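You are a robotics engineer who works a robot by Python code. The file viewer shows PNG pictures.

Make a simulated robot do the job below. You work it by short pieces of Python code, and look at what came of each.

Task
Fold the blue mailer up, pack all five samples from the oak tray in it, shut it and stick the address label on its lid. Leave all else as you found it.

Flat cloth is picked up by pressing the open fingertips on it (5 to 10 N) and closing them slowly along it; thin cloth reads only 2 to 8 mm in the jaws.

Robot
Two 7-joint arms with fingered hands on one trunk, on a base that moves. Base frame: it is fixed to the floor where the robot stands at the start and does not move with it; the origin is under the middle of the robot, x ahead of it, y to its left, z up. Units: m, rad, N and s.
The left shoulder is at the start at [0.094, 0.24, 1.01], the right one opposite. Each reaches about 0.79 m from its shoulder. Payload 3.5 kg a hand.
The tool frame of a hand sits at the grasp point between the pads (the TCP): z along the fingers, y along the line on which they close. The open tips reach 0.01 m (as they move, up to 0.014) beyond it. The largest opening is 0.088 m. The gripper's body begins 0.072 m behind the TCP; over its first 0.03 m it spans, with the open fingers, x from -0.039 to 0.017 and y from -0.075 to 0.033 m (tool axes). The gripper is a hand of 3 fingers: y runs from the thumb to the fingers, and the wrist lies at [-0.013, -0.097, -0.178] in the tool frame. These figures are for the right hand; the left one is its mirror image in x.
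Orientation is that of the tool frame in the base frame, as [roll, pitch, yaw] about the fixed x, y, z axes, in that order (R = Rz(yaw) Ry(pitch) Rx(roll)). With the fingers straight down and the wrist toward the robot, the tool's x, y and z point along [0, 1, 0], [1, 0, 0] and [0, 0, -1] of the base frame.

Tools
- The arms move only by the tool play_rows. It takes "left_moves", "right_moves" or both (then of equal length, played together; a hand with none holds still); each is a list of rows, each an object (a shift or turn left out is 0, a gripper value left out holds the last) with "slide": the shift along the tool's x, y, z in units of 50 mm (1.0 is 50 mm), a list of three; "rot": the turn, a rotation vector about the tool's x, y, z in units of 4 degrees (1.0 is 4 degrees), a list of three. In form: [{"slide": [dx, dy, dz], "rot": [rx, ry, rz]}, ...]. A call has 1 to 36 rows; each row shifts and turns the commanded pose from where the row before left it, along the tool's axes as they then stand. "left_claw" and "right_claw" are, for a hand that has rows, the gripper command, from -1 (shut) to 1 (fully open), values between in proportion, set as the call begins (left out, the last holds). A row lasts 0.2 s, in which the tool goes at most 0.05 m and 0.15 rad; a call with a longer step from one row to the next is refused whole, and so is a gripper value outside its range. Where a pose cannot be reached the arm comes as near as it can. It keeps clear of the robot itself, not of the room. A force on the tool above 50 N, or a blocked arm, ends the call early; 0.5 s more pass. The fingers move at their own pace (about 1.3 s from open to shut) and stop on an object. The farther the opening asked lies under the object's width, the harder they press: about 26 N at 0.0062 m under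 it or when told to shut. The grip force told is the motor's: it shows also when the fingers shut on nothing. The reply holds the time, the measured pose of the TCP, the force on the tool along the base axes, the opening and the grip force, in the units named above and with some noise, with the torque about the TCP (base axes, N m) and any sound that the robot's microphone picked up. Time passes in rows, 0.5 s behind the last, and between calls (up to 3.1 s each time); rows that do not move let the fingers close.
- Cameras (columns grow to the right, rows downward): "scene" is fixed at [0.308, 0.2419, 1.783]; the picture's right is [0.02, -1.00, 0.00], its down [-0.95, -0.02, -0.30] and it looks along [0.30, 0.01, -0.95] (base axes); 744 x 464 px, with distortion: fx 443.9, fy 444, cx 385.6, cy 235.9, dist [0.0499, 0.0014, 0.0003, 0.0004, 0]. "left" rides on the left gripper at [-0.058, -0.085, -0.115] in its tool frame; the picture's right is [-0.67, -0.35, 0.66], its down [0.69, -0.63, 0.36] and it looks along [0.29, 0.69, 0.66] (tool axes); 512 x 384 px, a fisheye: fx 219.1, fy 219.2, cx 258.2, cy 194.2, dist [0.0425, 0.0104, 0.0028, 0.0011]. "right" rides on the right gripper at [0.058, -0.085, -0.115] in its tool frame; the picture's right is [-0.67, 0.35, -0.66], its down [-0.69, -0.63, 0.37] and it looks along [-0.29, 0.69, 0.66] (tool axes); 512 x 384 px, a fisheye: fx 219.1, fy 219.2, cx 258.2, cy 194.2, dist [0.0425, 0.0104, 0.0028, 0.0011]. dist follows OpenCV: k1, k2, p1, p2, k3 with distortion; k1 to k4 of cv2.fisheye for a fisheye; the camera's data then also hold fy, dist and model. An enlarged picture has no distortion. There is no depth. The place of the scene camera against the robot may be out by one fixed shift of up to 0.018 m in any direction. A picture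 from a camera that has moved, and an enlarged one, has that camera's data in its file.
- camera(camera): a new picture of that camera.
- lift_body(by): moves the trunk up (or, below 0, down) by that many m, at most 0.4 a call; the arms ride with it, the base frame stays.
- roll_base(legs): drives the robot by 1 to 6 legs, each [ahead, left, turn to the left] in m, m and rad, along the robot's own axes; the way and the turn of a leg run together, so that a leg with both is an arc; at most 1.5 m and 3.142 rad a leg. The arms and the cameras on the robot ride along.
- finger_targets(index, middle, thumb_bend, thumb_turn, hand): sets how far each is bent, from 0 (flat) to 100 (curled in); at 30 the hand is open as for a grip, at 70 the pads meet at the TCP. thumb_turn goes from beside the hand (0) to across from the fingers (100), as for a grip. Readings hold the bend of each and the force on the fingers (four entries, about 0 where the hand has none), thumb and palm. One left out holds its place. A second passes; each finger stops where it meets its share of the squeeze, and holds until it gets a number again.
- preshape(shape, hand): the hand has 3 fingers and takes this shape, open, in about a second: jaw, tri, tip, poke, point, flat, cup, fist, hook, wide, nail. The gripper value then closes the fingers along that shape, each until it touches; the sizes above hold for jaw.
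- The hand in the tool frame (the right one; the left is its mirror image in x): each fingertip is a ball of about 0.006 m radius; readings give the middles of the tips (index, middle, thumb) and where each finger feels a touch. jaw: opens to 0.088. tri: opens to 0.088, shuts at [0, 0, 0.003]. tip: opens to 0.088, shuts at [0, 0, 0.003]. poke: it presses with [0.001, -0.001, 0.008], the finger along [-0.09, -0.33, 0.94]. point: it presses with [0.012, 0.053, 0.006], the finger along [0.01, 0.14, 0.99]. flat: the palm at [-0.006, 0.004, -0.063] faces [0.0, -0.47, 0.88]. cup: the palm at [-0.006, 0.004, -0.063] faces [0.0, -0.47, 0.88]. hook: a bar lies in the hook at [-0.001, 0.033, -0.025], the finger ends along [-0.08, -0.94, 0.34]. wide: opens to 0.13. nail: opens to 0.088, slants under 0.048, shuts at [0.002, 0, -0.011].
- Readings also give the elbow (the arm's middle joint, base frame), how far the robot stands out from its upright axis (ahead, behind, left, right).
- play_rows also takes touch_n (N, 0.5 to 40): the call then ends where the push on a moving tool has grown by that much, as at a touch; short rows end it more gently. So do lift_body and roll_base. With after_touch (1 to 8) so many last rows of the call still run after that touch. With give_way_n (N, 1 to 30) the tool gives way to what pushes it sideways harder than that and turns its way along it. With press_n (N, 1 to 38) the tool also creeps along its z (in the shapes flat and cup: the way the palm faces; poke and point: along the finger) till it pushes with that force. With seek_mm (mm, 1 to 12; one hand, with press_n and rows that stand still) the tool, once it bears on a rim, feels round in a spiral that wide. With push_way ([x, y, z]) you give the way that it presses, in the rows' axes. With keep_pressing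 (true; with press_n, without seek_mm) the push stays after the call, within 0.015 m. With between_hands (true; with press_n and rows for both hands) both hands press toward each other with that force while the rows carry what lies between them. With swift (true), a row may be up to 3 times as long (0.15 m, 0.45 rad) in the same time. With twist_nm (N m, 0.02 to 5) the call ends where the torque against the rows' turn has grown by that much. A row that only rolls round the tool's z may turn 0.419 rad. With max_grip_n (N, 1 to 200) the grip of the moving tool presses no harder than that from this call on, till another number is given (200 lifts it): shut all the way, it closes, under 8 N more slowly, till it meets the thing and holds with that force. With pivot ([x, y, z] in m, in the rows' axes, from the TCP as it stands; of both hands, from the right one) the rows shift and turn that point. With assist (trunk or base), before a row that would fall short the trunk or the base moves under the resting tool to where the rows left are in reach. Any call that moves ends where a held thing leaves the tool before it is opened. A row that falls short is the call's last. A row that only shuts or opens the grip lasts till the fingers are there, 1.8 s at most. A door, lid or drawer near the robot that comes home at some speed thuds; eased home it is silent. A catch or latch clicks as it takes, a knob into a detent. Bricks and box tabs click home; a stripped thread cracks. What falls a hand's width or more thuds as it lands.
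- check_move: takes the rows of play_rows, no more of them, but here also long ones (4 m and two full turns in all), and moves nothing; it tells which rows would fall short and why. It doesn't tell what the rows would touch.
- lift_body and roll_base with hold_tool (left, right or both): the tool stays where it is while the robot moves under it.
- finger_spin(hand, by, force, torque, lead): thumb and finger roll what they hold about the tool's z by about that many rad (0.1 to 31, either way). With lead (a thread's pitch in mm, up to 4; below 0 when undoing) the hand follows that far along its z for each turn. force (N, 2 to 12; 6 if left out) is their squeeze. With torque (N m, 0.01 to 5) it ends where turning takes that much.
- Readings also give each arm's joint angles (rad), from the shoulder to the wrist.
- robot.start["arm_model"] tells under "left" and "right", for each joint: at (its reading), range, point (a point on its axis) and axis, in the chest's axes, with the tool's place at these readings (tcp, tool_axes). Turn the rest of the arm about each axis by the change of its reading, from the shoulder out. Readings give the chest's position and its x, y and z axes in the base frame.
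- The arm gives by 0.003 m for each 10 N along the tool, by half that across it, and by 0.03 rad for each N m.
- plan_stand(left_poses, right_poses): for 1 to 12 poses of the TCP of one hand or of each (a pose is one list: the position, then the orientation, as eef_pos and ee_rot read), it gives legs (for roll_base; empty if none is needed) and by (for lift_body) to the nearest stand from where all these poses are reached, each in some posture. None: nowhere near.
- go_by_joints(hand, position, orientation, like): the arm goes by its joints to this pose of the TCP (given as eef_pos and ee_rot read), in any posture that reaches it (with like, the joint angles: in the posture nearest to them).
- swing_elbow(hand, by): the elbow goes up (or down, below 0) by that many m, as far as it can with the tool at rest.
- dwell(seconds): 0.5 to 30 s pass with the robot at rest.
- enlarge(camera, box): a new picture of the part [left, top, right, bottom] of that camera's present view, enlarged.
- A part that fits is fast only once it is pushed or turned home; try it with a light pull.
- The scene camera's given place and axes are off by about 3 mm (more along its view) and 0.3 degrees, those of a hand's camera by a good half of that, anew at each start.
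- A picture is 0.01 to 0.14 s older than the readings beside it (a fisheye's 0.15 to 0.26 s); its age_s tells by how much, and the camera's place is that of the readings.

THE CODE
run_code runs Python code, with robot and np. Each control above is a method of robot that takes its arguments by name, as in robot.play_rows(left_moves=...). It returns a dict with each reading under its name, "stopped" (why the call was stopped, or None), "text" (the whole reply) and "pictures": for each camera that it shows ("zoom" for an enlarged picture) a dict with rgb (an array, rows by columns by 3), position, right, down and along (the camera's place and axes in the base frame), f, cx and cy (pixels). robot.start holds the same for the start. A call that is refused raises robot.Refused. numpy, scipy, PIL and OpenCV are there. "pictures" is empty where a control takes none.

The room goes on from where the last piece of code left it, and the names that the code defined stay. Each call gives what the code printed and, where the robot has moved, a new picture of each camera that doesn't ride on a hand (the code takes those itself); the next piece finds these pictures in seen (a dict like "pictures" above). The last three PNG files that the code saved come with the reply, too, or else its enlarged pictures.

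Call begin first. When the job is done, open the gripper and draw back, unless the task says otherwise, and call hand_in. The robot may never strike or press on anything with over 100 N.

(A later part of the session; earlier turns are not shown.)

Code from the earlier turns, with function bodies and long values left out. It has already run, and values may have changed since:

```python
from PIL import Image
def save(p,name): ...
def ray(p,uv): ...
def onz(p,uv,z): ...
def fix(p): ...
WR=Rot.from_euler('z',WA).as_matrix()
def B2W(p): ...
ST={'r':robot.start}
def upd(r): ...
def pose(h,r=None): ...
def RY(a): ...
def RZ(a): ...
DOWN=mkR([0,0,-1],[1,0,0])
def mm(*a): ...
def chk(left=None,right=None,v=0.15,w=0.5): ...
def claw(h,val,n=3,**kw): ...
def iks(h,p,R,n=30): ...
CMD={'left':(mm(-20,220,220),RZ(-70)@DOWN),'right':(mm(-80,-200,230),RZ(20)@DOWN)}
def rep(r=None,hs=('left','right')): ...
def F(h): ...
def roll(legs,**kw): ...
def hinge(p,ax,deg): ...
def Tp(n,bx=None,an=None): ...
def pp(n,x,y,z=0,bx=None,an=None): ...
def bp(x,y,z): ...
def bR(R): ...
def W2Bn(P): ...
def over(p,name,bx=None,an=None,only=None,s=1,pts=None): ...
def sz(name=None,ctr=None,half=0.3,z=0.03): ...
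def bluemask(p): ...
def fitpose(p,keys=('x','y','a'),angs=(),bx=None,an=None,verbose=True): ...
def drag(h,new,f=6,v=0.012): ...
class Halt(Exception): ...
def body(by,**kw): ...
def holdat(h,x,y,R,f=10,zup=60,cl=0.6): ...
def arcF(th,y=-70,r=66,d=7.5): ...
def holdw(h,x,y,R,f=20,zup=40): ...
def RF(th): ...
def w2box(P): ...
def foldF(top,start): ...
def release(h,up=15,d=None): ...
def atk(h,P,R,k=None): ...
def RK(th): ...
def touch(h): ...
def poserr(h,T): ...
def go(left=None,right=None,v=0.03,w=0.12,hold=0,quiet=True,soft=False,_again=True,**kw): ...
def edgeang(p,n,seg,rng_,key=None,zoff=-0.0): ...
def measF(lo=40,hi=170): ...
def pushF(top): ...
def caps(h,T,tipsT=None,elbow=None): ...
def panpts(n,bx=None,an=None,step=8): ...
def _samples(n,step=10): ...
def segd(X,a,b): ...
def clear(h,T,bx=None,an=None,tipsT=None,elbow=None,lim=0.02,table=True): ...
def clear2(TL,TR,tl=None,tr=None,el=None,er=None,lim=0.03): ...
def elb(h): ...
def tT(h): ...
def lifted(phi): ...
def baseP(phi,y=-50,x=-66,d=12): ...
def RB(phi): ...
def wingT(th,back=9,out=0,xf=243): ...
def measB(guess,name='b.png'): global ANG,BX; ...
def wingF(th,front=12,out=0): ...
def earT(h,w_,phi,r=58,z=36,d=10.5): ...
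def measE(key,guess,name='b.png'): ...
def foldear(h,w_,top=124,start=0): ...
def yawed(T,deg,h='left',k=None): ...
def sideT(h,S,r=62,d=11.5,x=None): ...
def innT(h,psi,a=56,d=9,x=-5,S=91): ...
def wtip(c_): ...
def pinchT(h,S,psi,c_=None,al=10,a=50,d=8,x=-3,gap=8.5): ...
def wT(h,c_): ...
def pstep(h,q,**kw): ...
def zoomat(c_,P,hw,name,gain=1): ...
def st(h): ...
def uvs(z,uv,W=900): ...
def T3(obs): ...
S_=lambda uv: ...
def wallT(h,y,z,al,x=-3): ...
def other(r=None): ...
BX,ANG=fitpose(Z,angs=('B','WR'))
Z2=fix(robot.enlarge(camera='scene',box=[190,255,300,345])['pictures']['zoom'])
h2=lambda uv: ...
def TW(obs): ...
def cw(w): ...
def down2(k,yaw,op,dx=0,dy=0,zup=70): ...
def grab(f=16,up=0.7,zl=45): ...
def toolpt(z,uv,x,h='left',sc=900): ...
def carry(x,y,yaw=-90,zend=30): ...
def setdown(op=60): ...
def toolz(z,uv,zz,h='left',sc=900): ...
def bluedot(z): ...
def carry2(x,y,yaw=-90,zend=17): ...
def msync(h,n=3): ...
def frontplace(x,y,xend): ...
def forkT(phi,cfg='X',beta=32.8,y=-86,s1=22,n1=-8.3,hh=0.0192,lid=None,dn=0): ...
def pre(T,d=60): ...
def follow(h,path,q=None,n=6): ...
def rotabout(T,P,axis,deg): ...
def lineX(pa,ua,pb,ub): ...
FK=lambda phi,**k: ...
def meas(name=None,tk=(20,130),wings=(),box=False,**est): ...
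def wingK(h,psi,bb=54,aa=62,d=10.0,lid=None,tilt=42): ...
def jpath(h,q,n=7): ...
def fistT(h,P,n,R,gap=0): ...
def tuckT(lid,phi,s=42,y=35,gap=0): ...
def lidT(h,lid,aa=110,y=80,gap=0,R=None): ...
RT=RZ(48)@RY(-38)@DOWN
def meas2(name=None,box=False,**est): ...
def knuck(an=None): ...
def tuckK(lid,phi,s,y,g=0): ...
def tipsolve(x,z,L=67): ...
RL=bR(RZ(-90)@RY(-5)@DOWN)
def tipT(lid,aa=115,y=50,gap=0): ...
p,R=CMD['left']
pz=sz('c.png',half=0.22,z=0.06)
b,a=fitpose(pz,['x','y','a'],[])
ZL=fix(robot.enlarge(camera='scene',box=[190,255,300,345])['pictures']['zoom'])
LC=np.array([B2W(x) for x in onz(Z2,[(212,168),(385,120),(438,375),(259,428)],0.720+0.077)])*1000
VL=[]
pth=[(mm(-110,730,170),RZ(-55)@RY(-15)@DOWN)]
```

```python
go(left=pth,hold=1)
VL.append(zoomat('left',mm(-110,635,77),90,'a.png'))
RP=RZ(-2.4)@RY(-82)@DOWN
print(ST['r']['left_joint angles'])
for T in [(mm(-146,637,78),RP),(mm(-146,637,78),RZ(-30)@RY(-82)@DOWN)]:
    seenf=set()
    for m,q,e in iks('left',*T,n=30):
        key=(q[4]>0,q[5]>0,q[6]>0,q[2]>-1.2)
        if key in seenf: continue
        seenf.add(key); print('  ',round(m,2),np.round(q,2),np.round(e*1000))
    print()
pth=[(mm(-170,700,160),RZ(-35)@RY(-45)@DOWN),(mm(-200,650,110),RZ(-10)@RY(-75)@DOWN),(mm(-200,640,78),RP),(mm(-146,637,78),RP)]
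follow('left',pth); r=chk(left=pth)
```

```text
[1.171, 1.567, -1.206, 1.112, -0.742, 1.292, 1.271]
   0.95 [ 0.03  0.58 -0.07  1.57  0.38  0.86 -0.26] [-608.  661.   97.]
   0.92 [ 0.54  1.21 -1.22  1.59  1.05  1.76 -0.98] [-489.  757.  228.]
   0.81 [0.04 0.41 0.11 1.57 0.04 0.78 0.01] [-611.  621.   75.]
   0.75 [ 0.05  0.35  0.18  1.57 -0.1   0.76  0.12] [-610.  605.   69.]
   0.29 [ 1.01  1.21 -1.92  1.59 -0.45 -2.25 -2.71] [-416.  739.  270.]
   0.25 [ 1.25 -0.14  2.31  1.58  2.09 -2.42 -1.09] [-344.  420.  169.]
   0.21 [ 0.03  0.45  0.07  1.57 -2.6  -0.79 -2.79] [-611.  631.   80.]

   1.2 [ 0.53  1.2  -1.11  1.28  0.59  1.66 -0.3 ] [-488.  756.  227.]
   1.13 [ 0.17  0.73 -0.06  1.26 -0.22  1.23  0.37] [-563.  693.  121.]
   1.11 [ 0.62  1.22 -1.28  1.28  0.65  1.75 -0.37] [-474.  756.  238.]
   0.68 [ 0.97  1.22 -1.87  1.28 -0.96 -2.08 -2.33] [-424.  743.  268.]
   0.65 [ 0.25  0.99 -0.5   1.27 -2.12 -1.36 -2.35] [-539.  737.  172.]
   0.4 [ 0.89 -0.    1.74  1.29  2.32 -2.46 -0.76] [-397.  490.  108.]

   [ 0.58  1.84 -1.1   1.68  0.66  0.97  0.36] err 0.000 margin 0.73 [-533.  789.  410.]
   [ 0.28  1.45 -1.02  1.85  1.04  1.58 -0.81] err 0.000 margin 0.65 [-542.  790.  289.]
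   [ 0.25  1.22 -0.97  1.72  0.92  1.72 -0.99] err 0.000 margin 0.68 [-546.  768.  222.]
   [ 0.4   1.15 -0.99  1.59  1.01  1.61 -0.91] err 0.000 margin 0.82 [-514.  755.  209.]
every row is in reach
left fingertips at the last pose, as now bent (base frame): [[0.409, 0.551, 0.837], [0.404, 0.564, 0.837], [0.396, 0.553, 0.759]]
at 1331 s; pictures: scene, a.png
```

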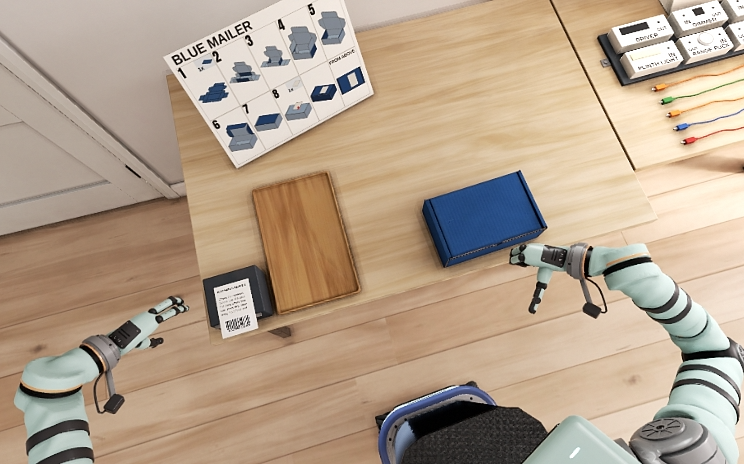

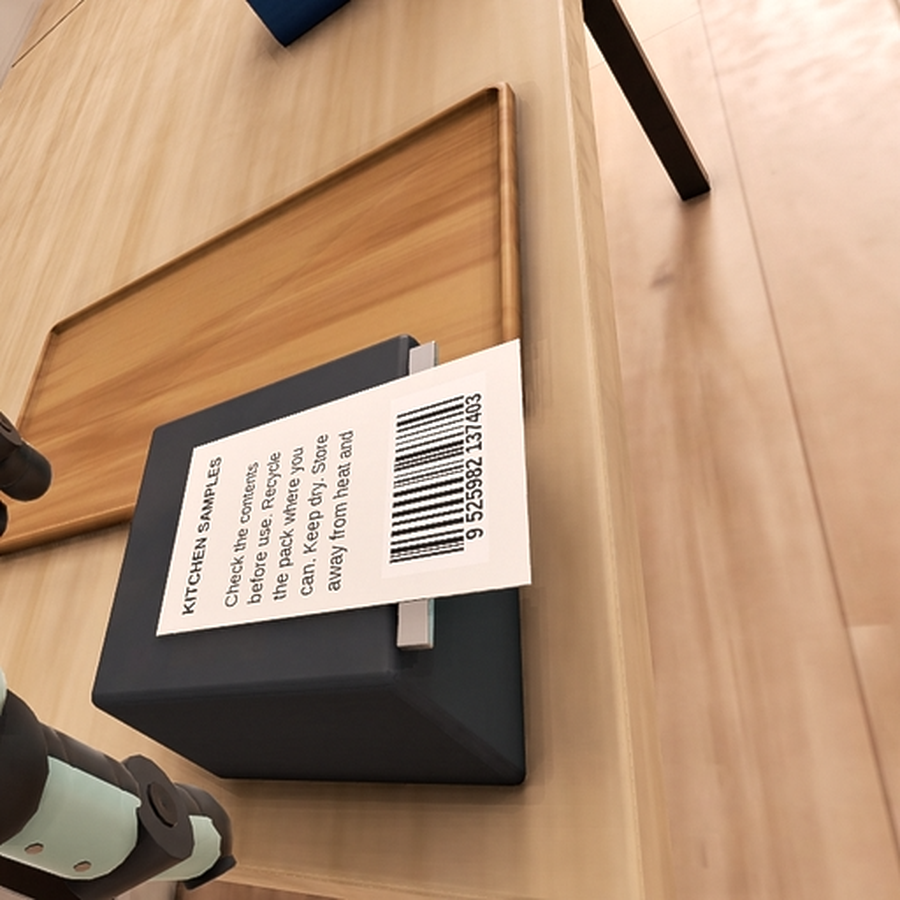

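```python
zl=VL[-1]; k=zl['rgb'].shape[1]/900
for nm,u1,u2 in [('far left',(212,168),(157,635)),('far right',(385,120),(192,447)),('near right',(438,375),(520,339)),('near left',(259,428),(532,584)),('bar L front',(221,379),(430,647)),('bar R front',(455,312),(435,341)),('bar L back',(218,362),(398,647))]:
    X,e=TW([(Z2,u1),(zl,(u2[0]*k,u2[1]*k))]); print(nm,np.round(X,1),np.round(e,1))
go(left=pth[:3],v=0.02,hold=1,left_claw=cw(28)); rep(hs=('left',)); print(ST['r']['left_fingertips'],ST['r']['left_joint angles'])
VL.append(zoomat('left',mm(-160,635,77),90,'a.png',gain=1.3))
sz('c.png',ctr=mm(-140,637,78),half=0.14);
```

```text
far left [-31.9 674.8  66.9] [1.7 1.7]
far right [-35.3 597.4  68.7] [2.5 2.5]
near right [-151.8  601.5   67.7] [1.6 1.6]
near left [-149.1  679.    67.4] [1.1 1.1]
bar L front [-123.3  690.7   65.2] [0.9 0.9]
bar R front [-127.5  588.5   66.5] [2. 2.]
bar L back [-115.9  690.1   66.3] [1.2 1.2]
t 1335.3 
 l p=[-200.   639.9   77.3] z=[ 0.99 -0.04 -0.14] y=[ 0.14 -0.    0.99] F=[-0.3 -0.6 -0.2] w=0.0284 gf=0.1 ff=[0.1, 0.0, 0.0, 0.0, 0.0, 0.0]
[[-0.005, 0.0199, 0.0024], [0.0082, 0.0203, 0.0044], [0.0, -0.0205, 0.002]] [0.216, 1.218, -0.913, 1.74, 0.929, 1.677, -0.976]
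at 1335 s; pictures: scene, a.png, c.png
```

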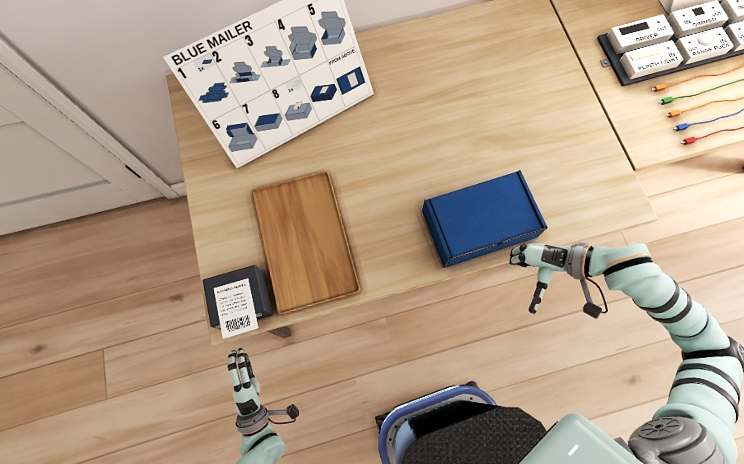

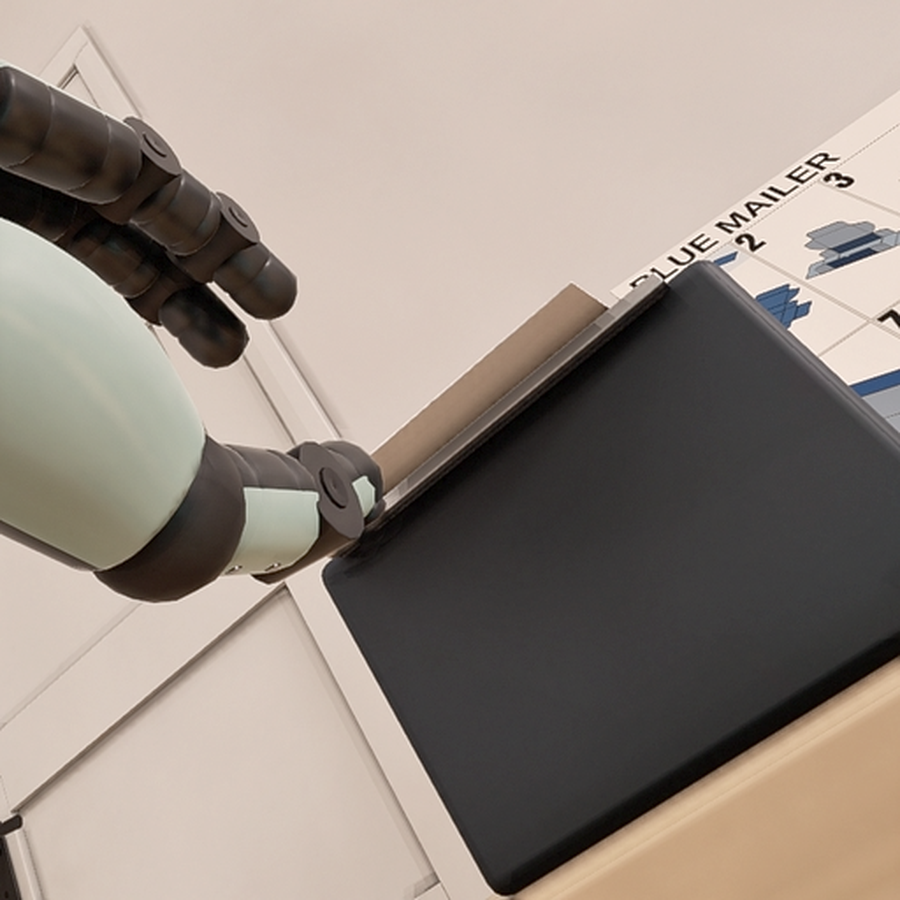

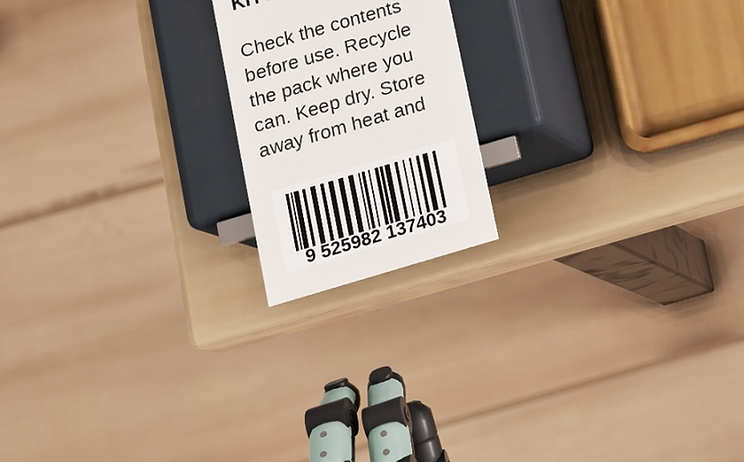

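```python
z2=VL[-1]; k2=z2['rgb'].shape[1]/900
for nm,obs in [('near right',[(Z2,(438,375)),(zl,(520*k,339*k)),(z2,(573*k2,283*k2))]),('near right hand only',[(zl,(520*k,339*k)),(z2,(573*k2,283*k2))]),('near right scene+low',[(Z2,(438,375)),(z2,(573*k2,283*k2))]),
   ('bar R front',[(Z2,(455,312)),(zl,(435*k,341*k)),(z2,(654*k2,275*k2))]),('bar R hand only',[(zl,(435*k,341*k)),(z2,(654*k2,275*k2))])]:
    X,e=TW(obs); print(nm,np.round(X,1),np.round(e,1))
print(np.round(B2W(z2['position'])*1000),np.round(B2W(zl['position'])*1000))
```

```text
near right [-152.8  599.5   71.8] [1.6 4.8 4.9]
near right hand only [-151.4  598.9   71.8] [4.7 4.7]
near right scene+low [-154.6  597.4   74.6] [2.1 2.1]
bar R front [-128.8  586.8   70.9] [1.5 5.  4.8]
bar R hand only [-127.2  586.5   71.1] [4.8 4.8]
[-326.  589.   10.] [-220.  792.  258.]
at 1335 s; pictures: none, as the robot has not moved
```

```python
VV=[]
for i,P in enumerate([mm(-200,700,190),mm(-190,680,72)]):
    go(left=(P,RP),v=0.015,hold=2); robot.dwell(seconds=0.5)
    VV.append(zoomat('left',mm(-150,625,75),70,'ab'[i]+'.png',gain=1.3))
```

```text
at 1341 s; pictures: scene, a.png, b.png
```

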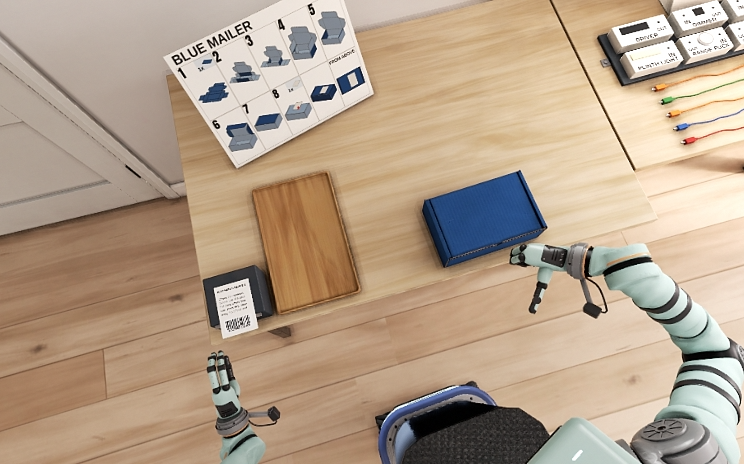

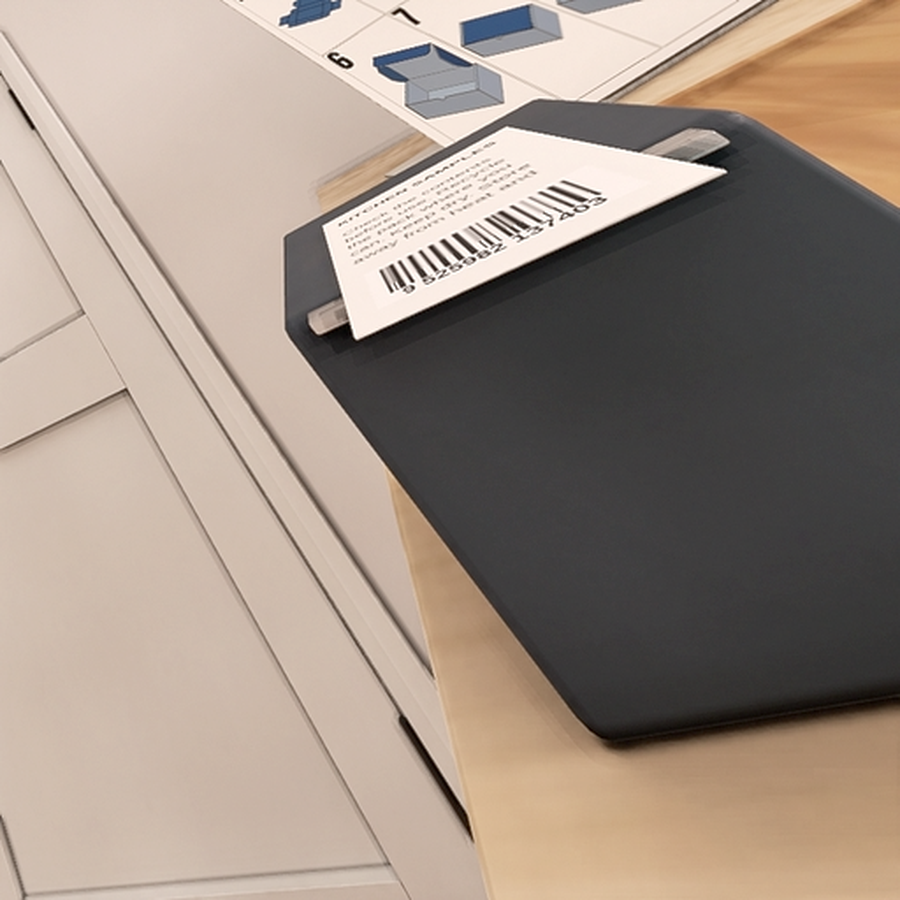

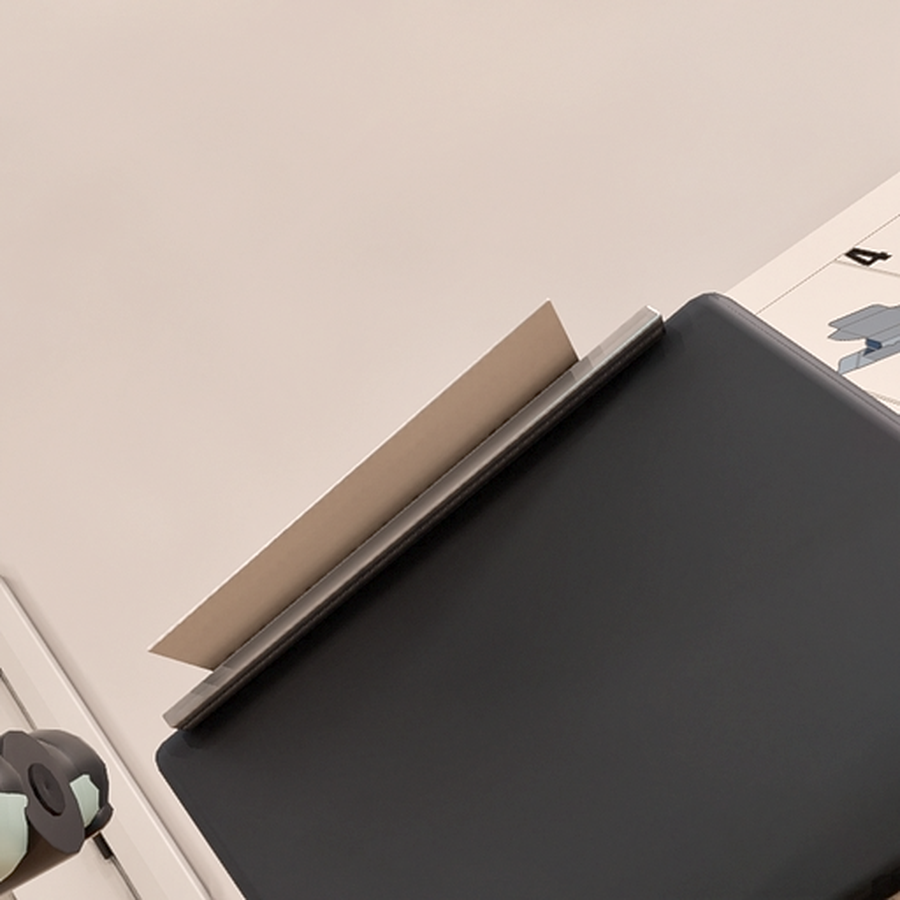

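```python
kk=[v['rgb'].shape[1]/900 for v in VV]
def U(i,u): return (VV[i],(u[0]*kk[i],u[1]*kk[i]))
for nm,s_,ua,ub in [('near right',(438,375),(727,172),(549,299)),('near left',(259,428),(356,339),(148,651)),('bar R',(455,312),(727,139),(649,306)),('bar L',(221,379),(318,326),(163,717))]:
    X,e=TW([U(0,ua),U(1,ub)]); X2,e2=TW([U(0,ua),U(1,ub),(Z2,s_)]); print(nm,np.round(X,1),np.round(e,1),'| with scene',np.round(X2,1),np.round(e2,1))
for nm,s_,ua in [('far left',(212,168),(321,221)),('far right',(385,120),(511,127))]:
    X2,e2=TW([U(0,ua),(Z2,s_)]); print(nm,np.round(X2,1),np.round(e2,1))
```

```text
near right [-155.1  595.6   74.9] [0.4 0.4] | with scene [-155.4  596.9   75.2] [1.6 1.1 2.5]
near left [-151.7  671.1   74.5] [0.3 0.3] | with scene [-151.3  672.8   75. ] [2.1 1.4 3.4]
bar R [-133.8  583.5   73. ] [0.4 0.4] | with scene [-131.9  584.2   73.4] [1.8 0.7 2.4]
bar L [-129.1  680.7   73. ] [1. 1.] | with scene [-126.1  683.3   73.8] [3.4 0.7 4.1]
far left [-36.7 667.9  76.9] [2.7 2.7]
far right [-40.6 591.9  75.3] [2.7 2.7]
at 1341 s; pictures: none, as the robot has not moved
```

```python
RP=RZ(-2.6)@RY(-89)@DOWN
go(left=(mm(-185,634.5,75.2),RP),v=0.01,hold=1,left_claw=cw(22)); msync('left',2)
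r=go(left=(mm(-147.5,632.8,75.2),RP),v=0.003,touch_n=2,hold=1); rep(hs=('left',)); print(r['stopped'],r['left_fingertips'])
z=zoomat('left',pose('left')[0],70,'a.png',gain=1.3)
sz('c.png',ctr=mm(-130,637,75),half=0.12);
```

```text
t 1345.6 
 l p=[-147.3  632.1   74.4] z=[ 1.   -0.04 -0.01] y=[ 0.01 -0.    1.  ] F=[-0.1  0.6  0.1] w=0.0217 gf=0.0 ff=[0.0, 0.0, 0.1, 0.0, 0.0, 0.0]
None [[-0.0049, 0.0164, 0.0025], [0.0092, 0.0164, 0.0029], [0.0001, -0.0184, 0.0025]]
at 1346 s; pictures: scene, a.png, c.png
```

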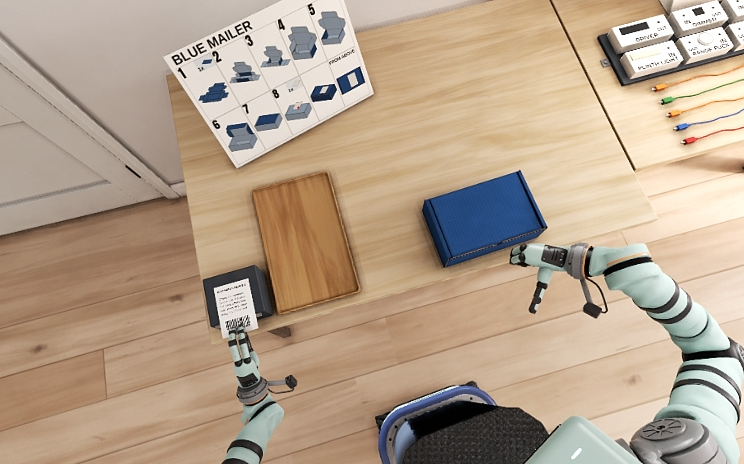

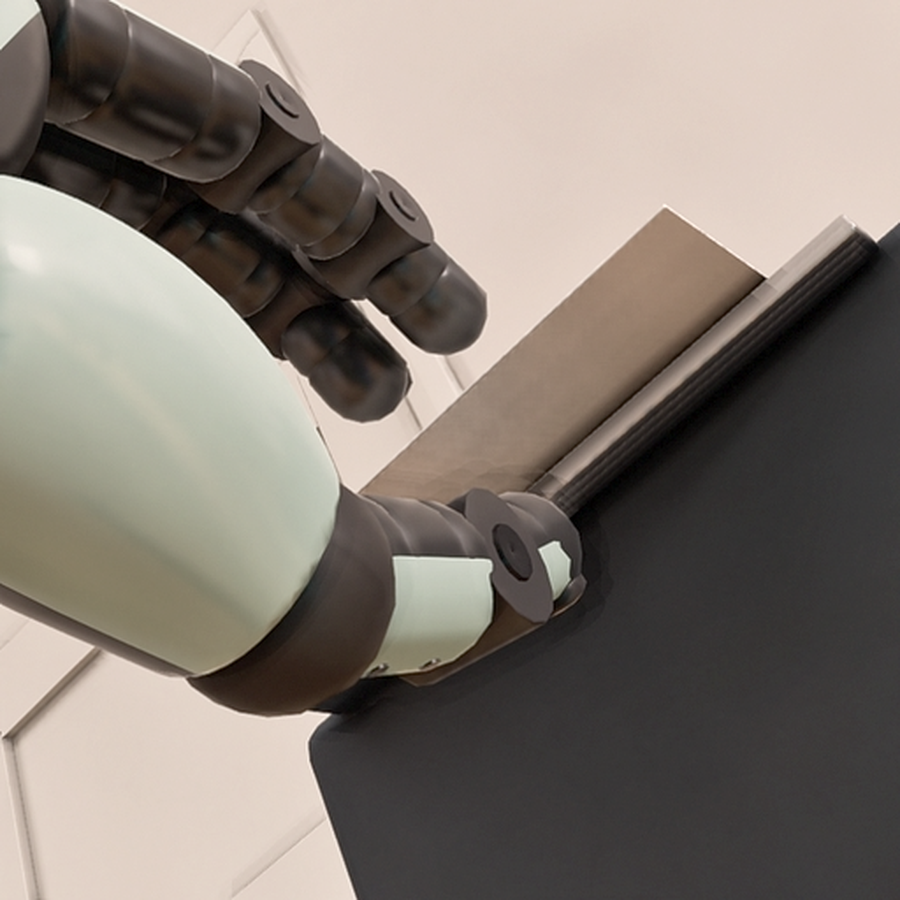

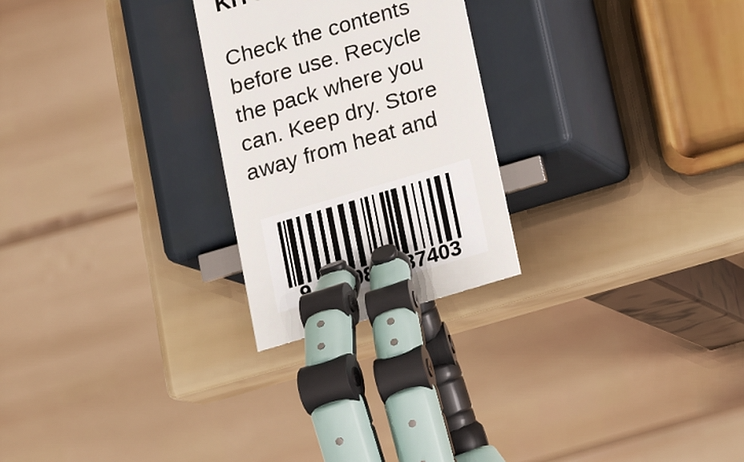

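```python
def tooly(z,uv,yy,h='left',sc=900):
    k=z['rgb'].shape[1]/sc; d=ray(z,[(uv[0]*k,uv[1]*k)])[0]; p,R=pose(h)
    o=R.T@(B2W(z['position'])-p); d=R.T@(WR.T@d); return (o+d*(yy/1000-o[1])/d[1])*1000
print(tooly(z,(666,206),0),tooly(z,(766,279),0))
r=claw('left',-1,n=6,max_grip_n=15); rep(r,('left',)); print(r['left_fingertips'])
z=zoomat('left',pose('left')[0],70,'a.png',gain=1.3)
p,R=CMD['left']
r=go(left=(p+mm(0,0,4),R),v=0.001,touch_n=4,hold=2,_again=False); rep(r,('left',))
z=zoomat('left',pose('left')[0],70,'b.png',gain=1.3)
sz('c.png',ctr=mm(-100,637,75),half=0.16);
```

```text
[-37.0987   0.      -0.9445] [-36.8725   0.      23.9554]
t 1347.8 
 l p=[-147.3  632.1   74.9] z=[ 1.   -0.05 -0.01] y=[0.01 0.   1.  ] F=[1.7 0.5 2. ] w=0.0000 gf=15.0 ff=[10.8, 3.6, 0.0, 0.1, 12.3, 0.1]
  left_touch: [[-0.0056, -0.0001, 0.0038], [0.0091, 0.0012, 0.0026], [-0.0002, 0.0002, 0.0018]]
[[-0.0061, 0.004, 0.004], [0.0086, 0.0057, 0.0019], [0.0004, -0.004, 0.0016]]
t 1349.2 
 l p=[-148.7  630.5   79.8] z=[ 1.   -0.05 -0.01] y=[0.01 0.   1.  ] F=[ 0.5 -1.2 -0.6] w=0.0000 gf=14.8 ff=[9.5, 3.8, 0.1, 0.0, 13.2, 0.1]
  left_touch: [[-0.0063, -0.0007, 0.0035], [0.01, 0.0003, 0.0016], [0.0, -0.0007, 0.002]]
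at 1349 s; pictures: scene, a.png, b.png, c.png
```

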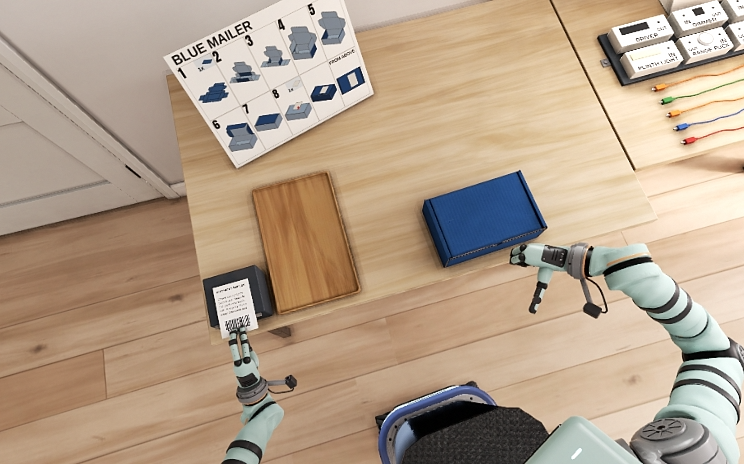

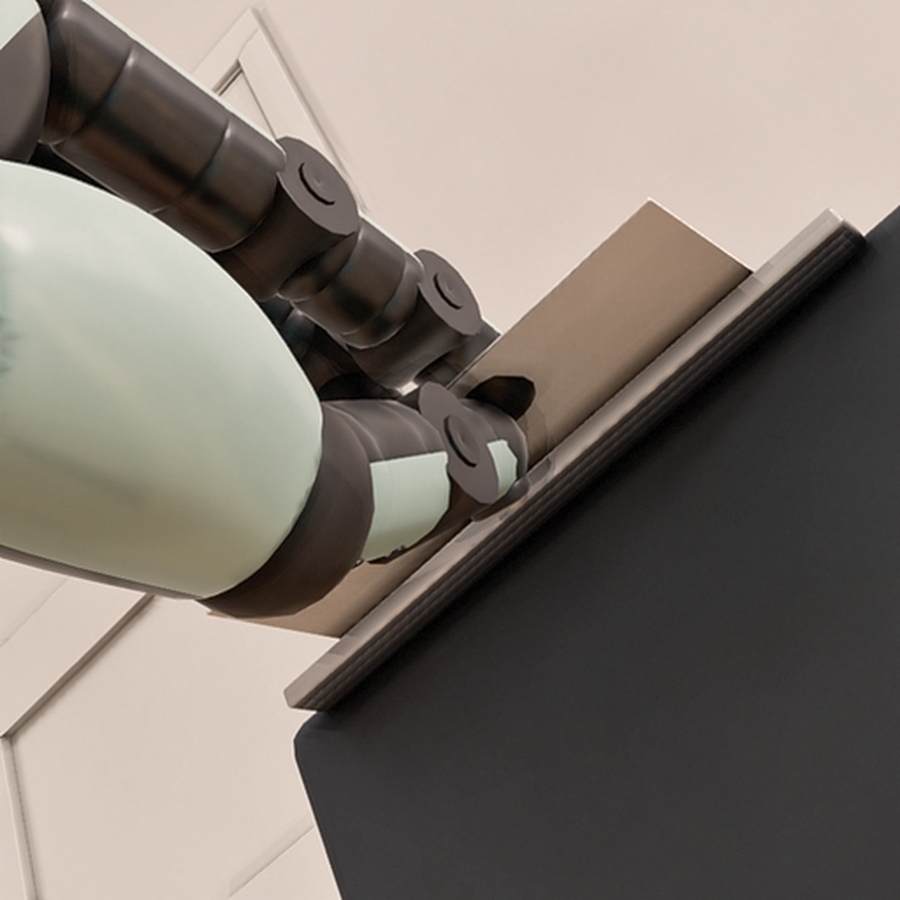

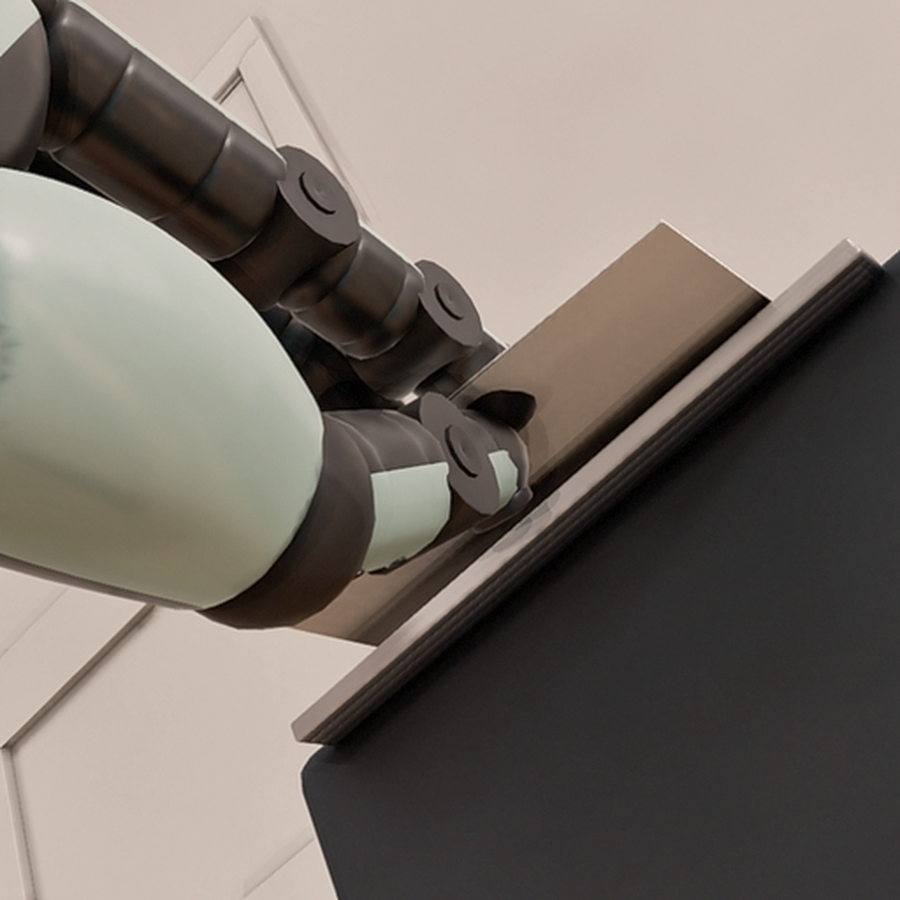

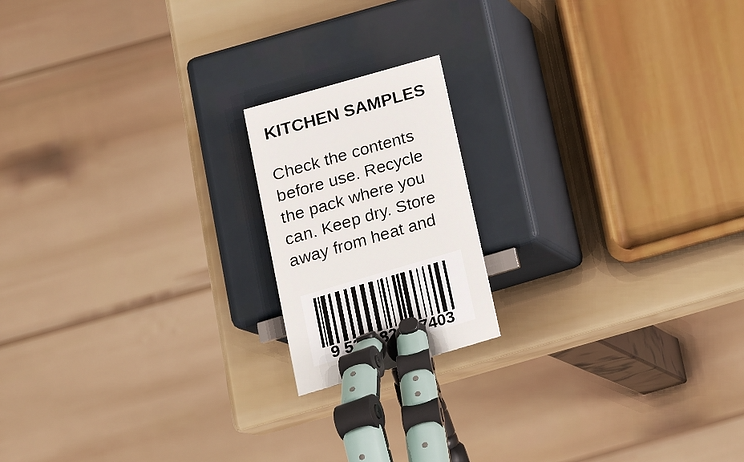

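```python
p,R=CMD['left']
r=go(left=(p+mm(0,0,16),R),v=0.002,touch_n=4,hold=2,_again=False); rep(r,('left',))
za=zoomat('left',pose('left')[0]+mm(20,0,0),90,'a.png',gain=1.3)
s1=sz(ctr=mm(-100,637,85),half=0.16)
r=upd(robot.dwell(seconds=10)); rep(r,('left',))
zb=zoomat('left',pose('left')[0]+mm(20,0,0),90,'b.png',gain=1.3)
s2=sz('c.png',ctr=mm(-100,637,85),half=0.16);
```

```text
t 1351.4 
 l p=[-148.   632.9   95. ] z=[ 1.   -0.05 -0.01] y=[ 0.01 -0.    1.  ] F=[ 0.4 -0.4  0.7] w=0.0000 gf=14.9 ff=[8.9, 4.4, 0.0, 0.0, 13.4, 0.0]
  left_touch: [[-0.0052, -0.0014, 0.0023], [0.01, 0.0003, 0.0021], [0.0001, -0.0002, 0.0019]]
t 1361.4 
 l p=[-148.   632.8   95. ] z=[ 1.   -0.05 -0.01] y=[0.01 0.   1.  ] F=[ 1.  -0.8 -0.5] w=0.0000 gf=15.2 ff=[9.7, 3.5, 0.0, 0.1, 13.2, 0.0]
  left_touch: [[-0.0033, -0.0013, 0.0024], [0.0084, 0.0005, 0.001], [0.0012, -0.0006, 0.0019]]
at 1361 s; pictures: scene, a.png, b.png, c.png
```

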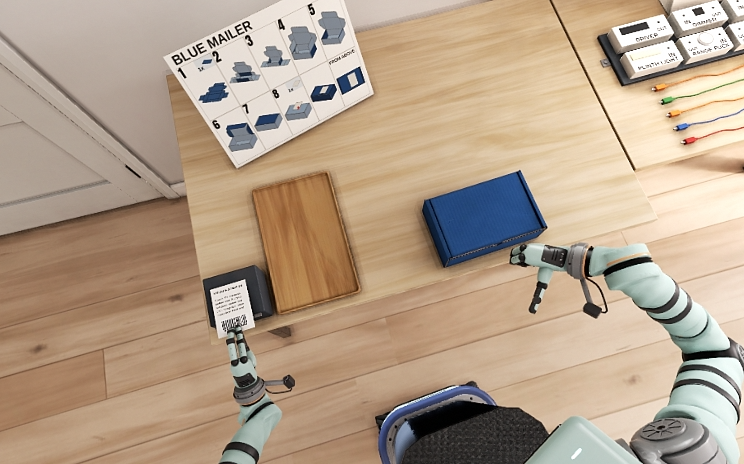

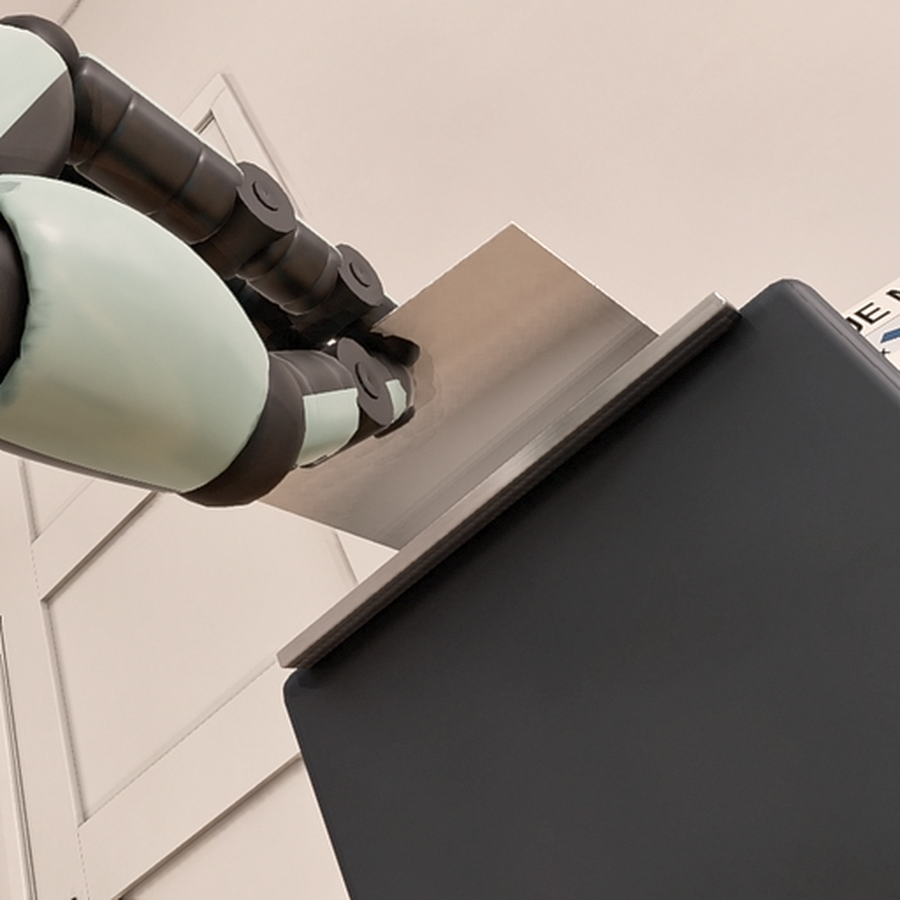

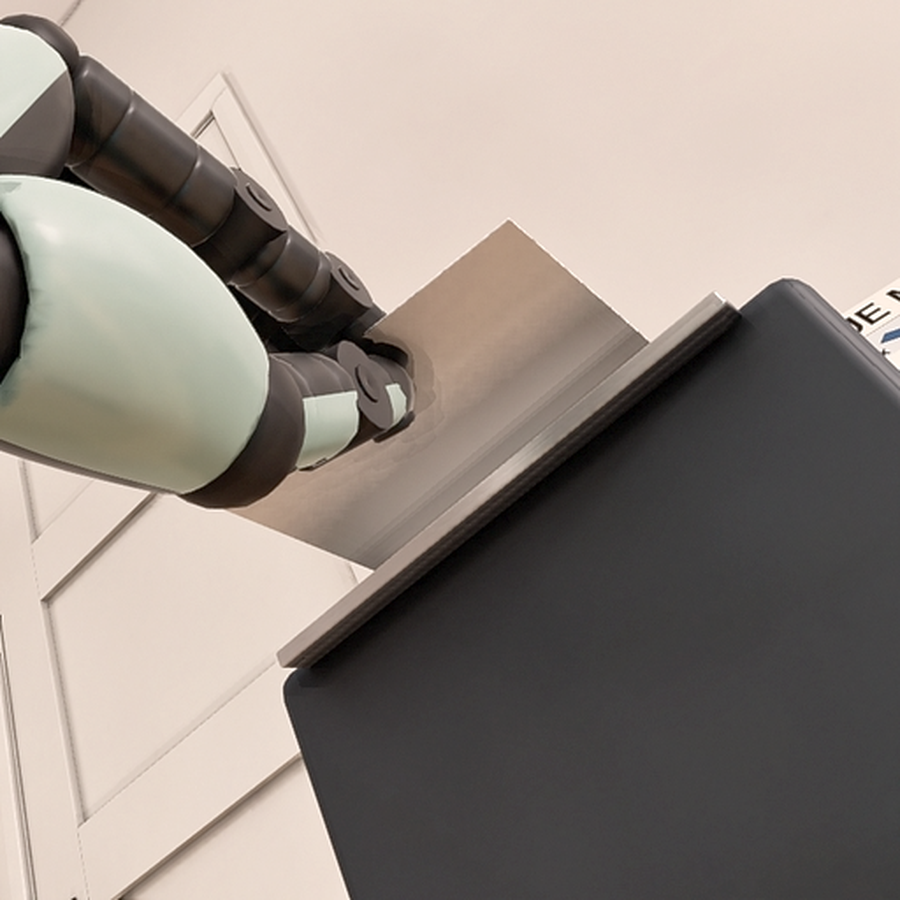

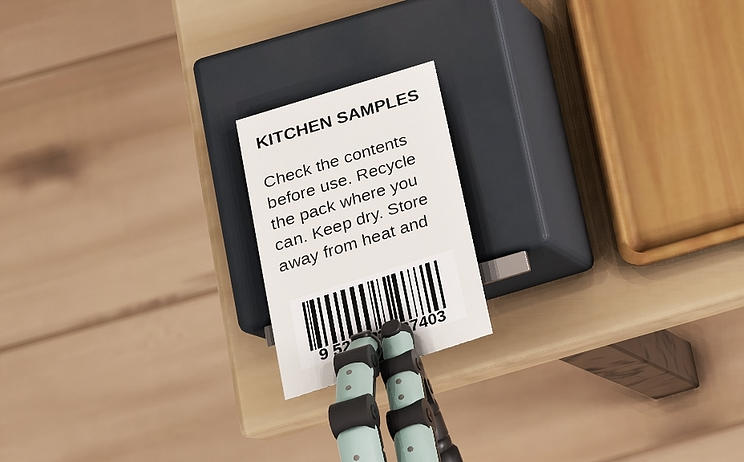

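```python
p,R=CMD['left']
r=go(left=(p+mm(0,0,45),R),v=0.004,hold=2,_again=False); rep(r,('left',)); print(r['left_fingertips'])
za=zoomat('left',pose('left')[0]+mm(35,0,-5),90,'a.png',gain=1.3)
r=upd(robot.dwell(seconds=6)); rep(r,('left',))
zb=zoomat('left',pose('left')[0]+mm(35,0,-5),90,'b.png',gain=1.3)
s2=sz('c.png',ctr=mm(-100,637,130),half=0.16);
```

```text
t 1364.3 
 l p=[-148.2  630.7  137.7] z=[ 1.   -0.05 -0.01] y=[0.01 0.   1.  ] F=[ 0.7 -0.8  0.1] w=0.0000 gf=15.0 ff=[9.6, 3.5, 0.0, 0.0, 13.2, 0.0]
  left_touch: [[-0.0032, -0.0014, 0.0035], [0.0093, -0.0003, 0.0005], [0.0011, -0.0005, 0.0026]]
[[-0.0028, 0.0027, 0.0025], [0.0093, 0.0036, 0.0009], [0.0014, -0.005, 0.0022]]
t 1370.3 
 l p=[-148.2  630.8  137.7] z=[ 1.   -0.04 -0.01] y=[0.01 0.   1.  ] F=[-0.5 -1.1  0.4] w=0.0000 gf=14.9 ff=[7.8, 3.8, 0.0, 0.1, 11.6, 0.1]
  left_touch: [[-0.0058, 0.0012, 0.0029], [0.0089, 0.0009, 0.001], [-0.0014, -0.0004, 0.0022]]
at 1370 s; pictures: scene, a.png, b.png, c.png
```

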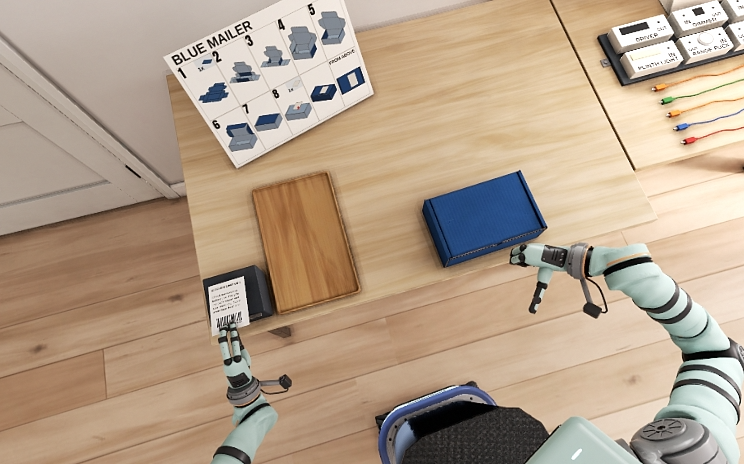

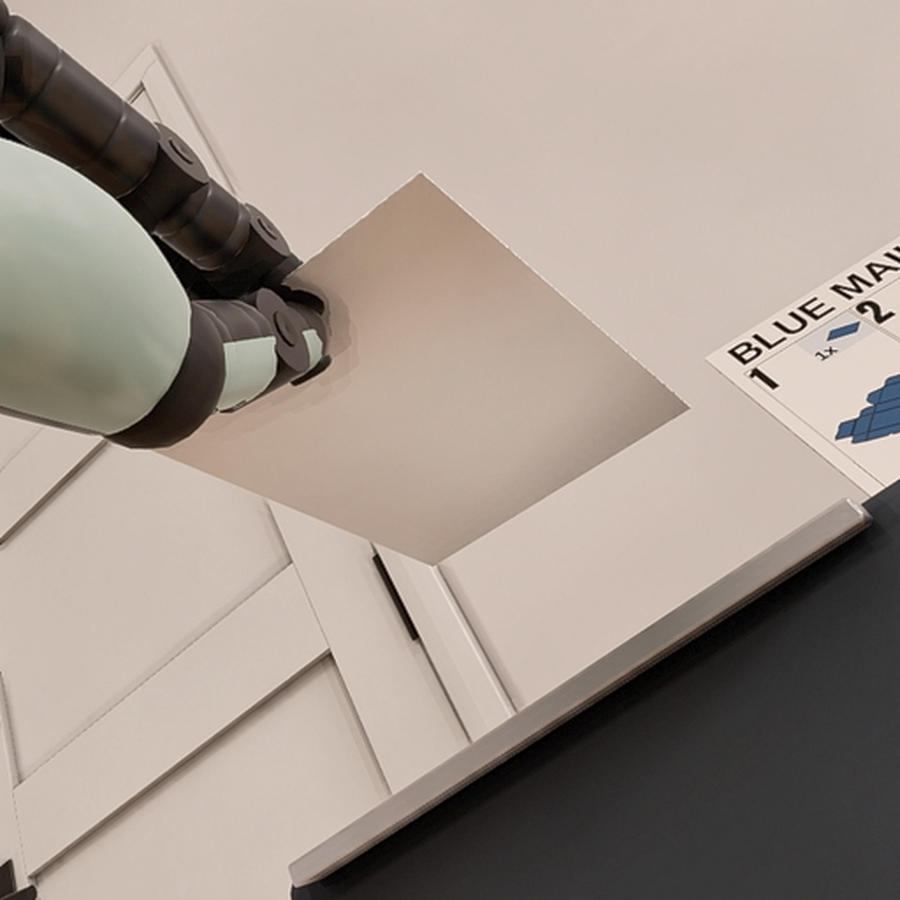

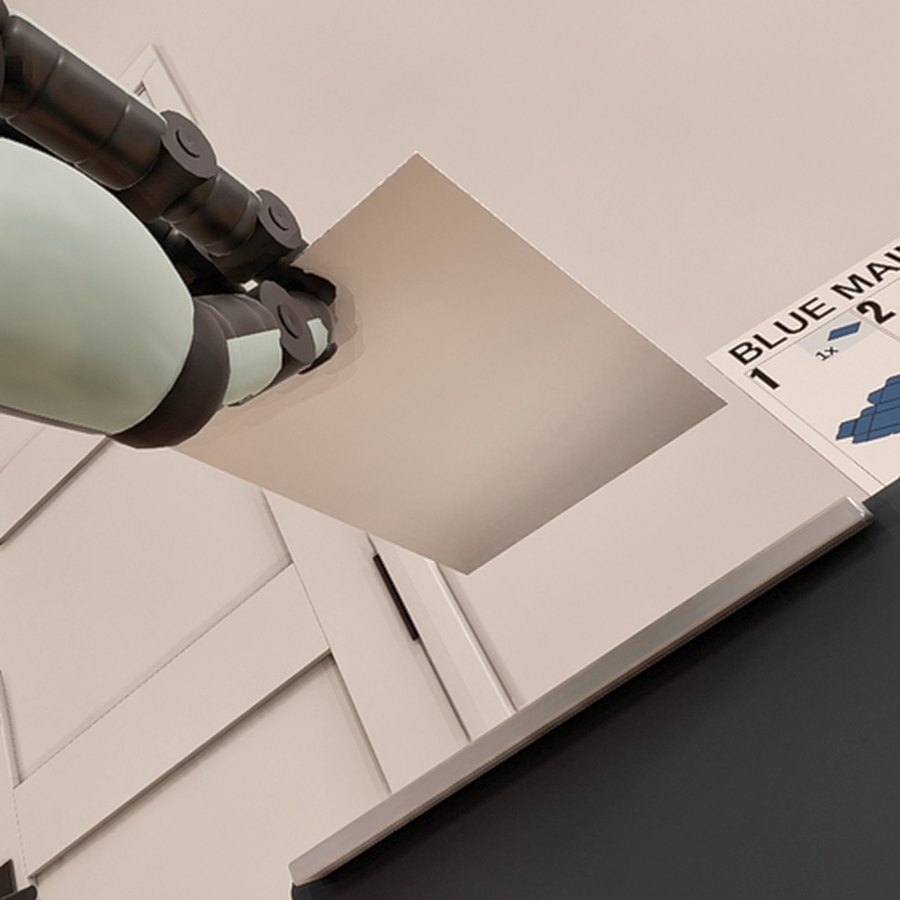

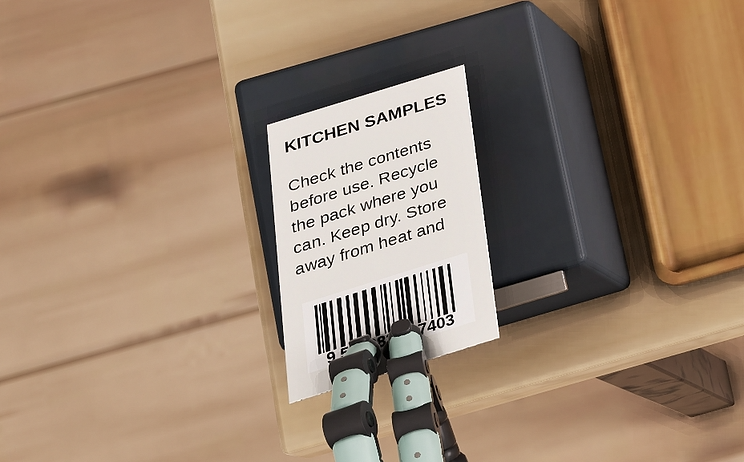

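```python
p,R=CMD['left']
q=follow('left',[(mm(-150,632,165),RP),(mm(-150,429,165),RP),(mm(-150,429,113),RP)])
go(left=(mm(-148,628,165),RP),v=0.008,_again=False)
r=roll([[0.03,-0.40,0]]); rep(r,('left',))
RP2=RZ(-0.6)@RY(-89)@DOWN
r=go(left=(bp(-49,0,160),RP2),v=0.012,hold=1,_again=False); rep(r,('left',)); print(r['left_joint angles'])
za=zoomat('left',pose('left')[0]+mm(35,0,-15),100,'a.png',gain=1.3)
s2=sz('c.png',half=0.22,z=0.1)
```

```text
[ 0.35  1.28 -0.85  1.8   1.04  1.61 -0.99] err 0.000 margin 0.71 [-525.  773.  244.]
   [ 0.48  0.79 -0.92  1.94  1.06  1.44 -1.51] err 0.000 margin 0.57 [-484.  683.  135.]
   [ 0.47  0.73 -0.97  1.75  0.92  1.52 -1.4 ] err 0.000 margin 0.61 [-488.  667.  120.]
None [0.2044, -0.3496, 0.351] [-598. -144.  360.]
t 1374.4 
 l p=[-118.5  225.5  164.3] z=[ 1.   -0.04 -0.01] y=[ 0.01 -0.    1.  ] F=[ 0.2 -0.6 -0.6] w=0.0000 gf=15.0 ff=[9.6, 3.3, 0.0, 0.0, 13.0, 0.0]
  left_touch: [[-0.0029, -0.0012, 0.0024], [0.0103, 0.0009, 0.0018], [0.0018, -0.0012, 0.0027]]
t 1378.4 
 l p=[-122.8   31.2  159.7] z=[ 1.   -0.02 -0.02] y=[ 0.02 -0.    1.  ] F=[-0.1 -0.8 -0.6] w=0.0000 gf=15.0 ff=[9.6, 3.5, 0.0, 0.0, 13.1, 0.0]
  left_touch: [[-0.0028, -0.0008, 0.0031], [0.0115, 0.0013, 0.0007], [0.0011, -0.0006, 0.0016]]
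[0.457, 0.768, -0.904, 1.932, 1.033, 1.443, -1.529]
at 1378 s; pictures: scene, a.png, c.png
```

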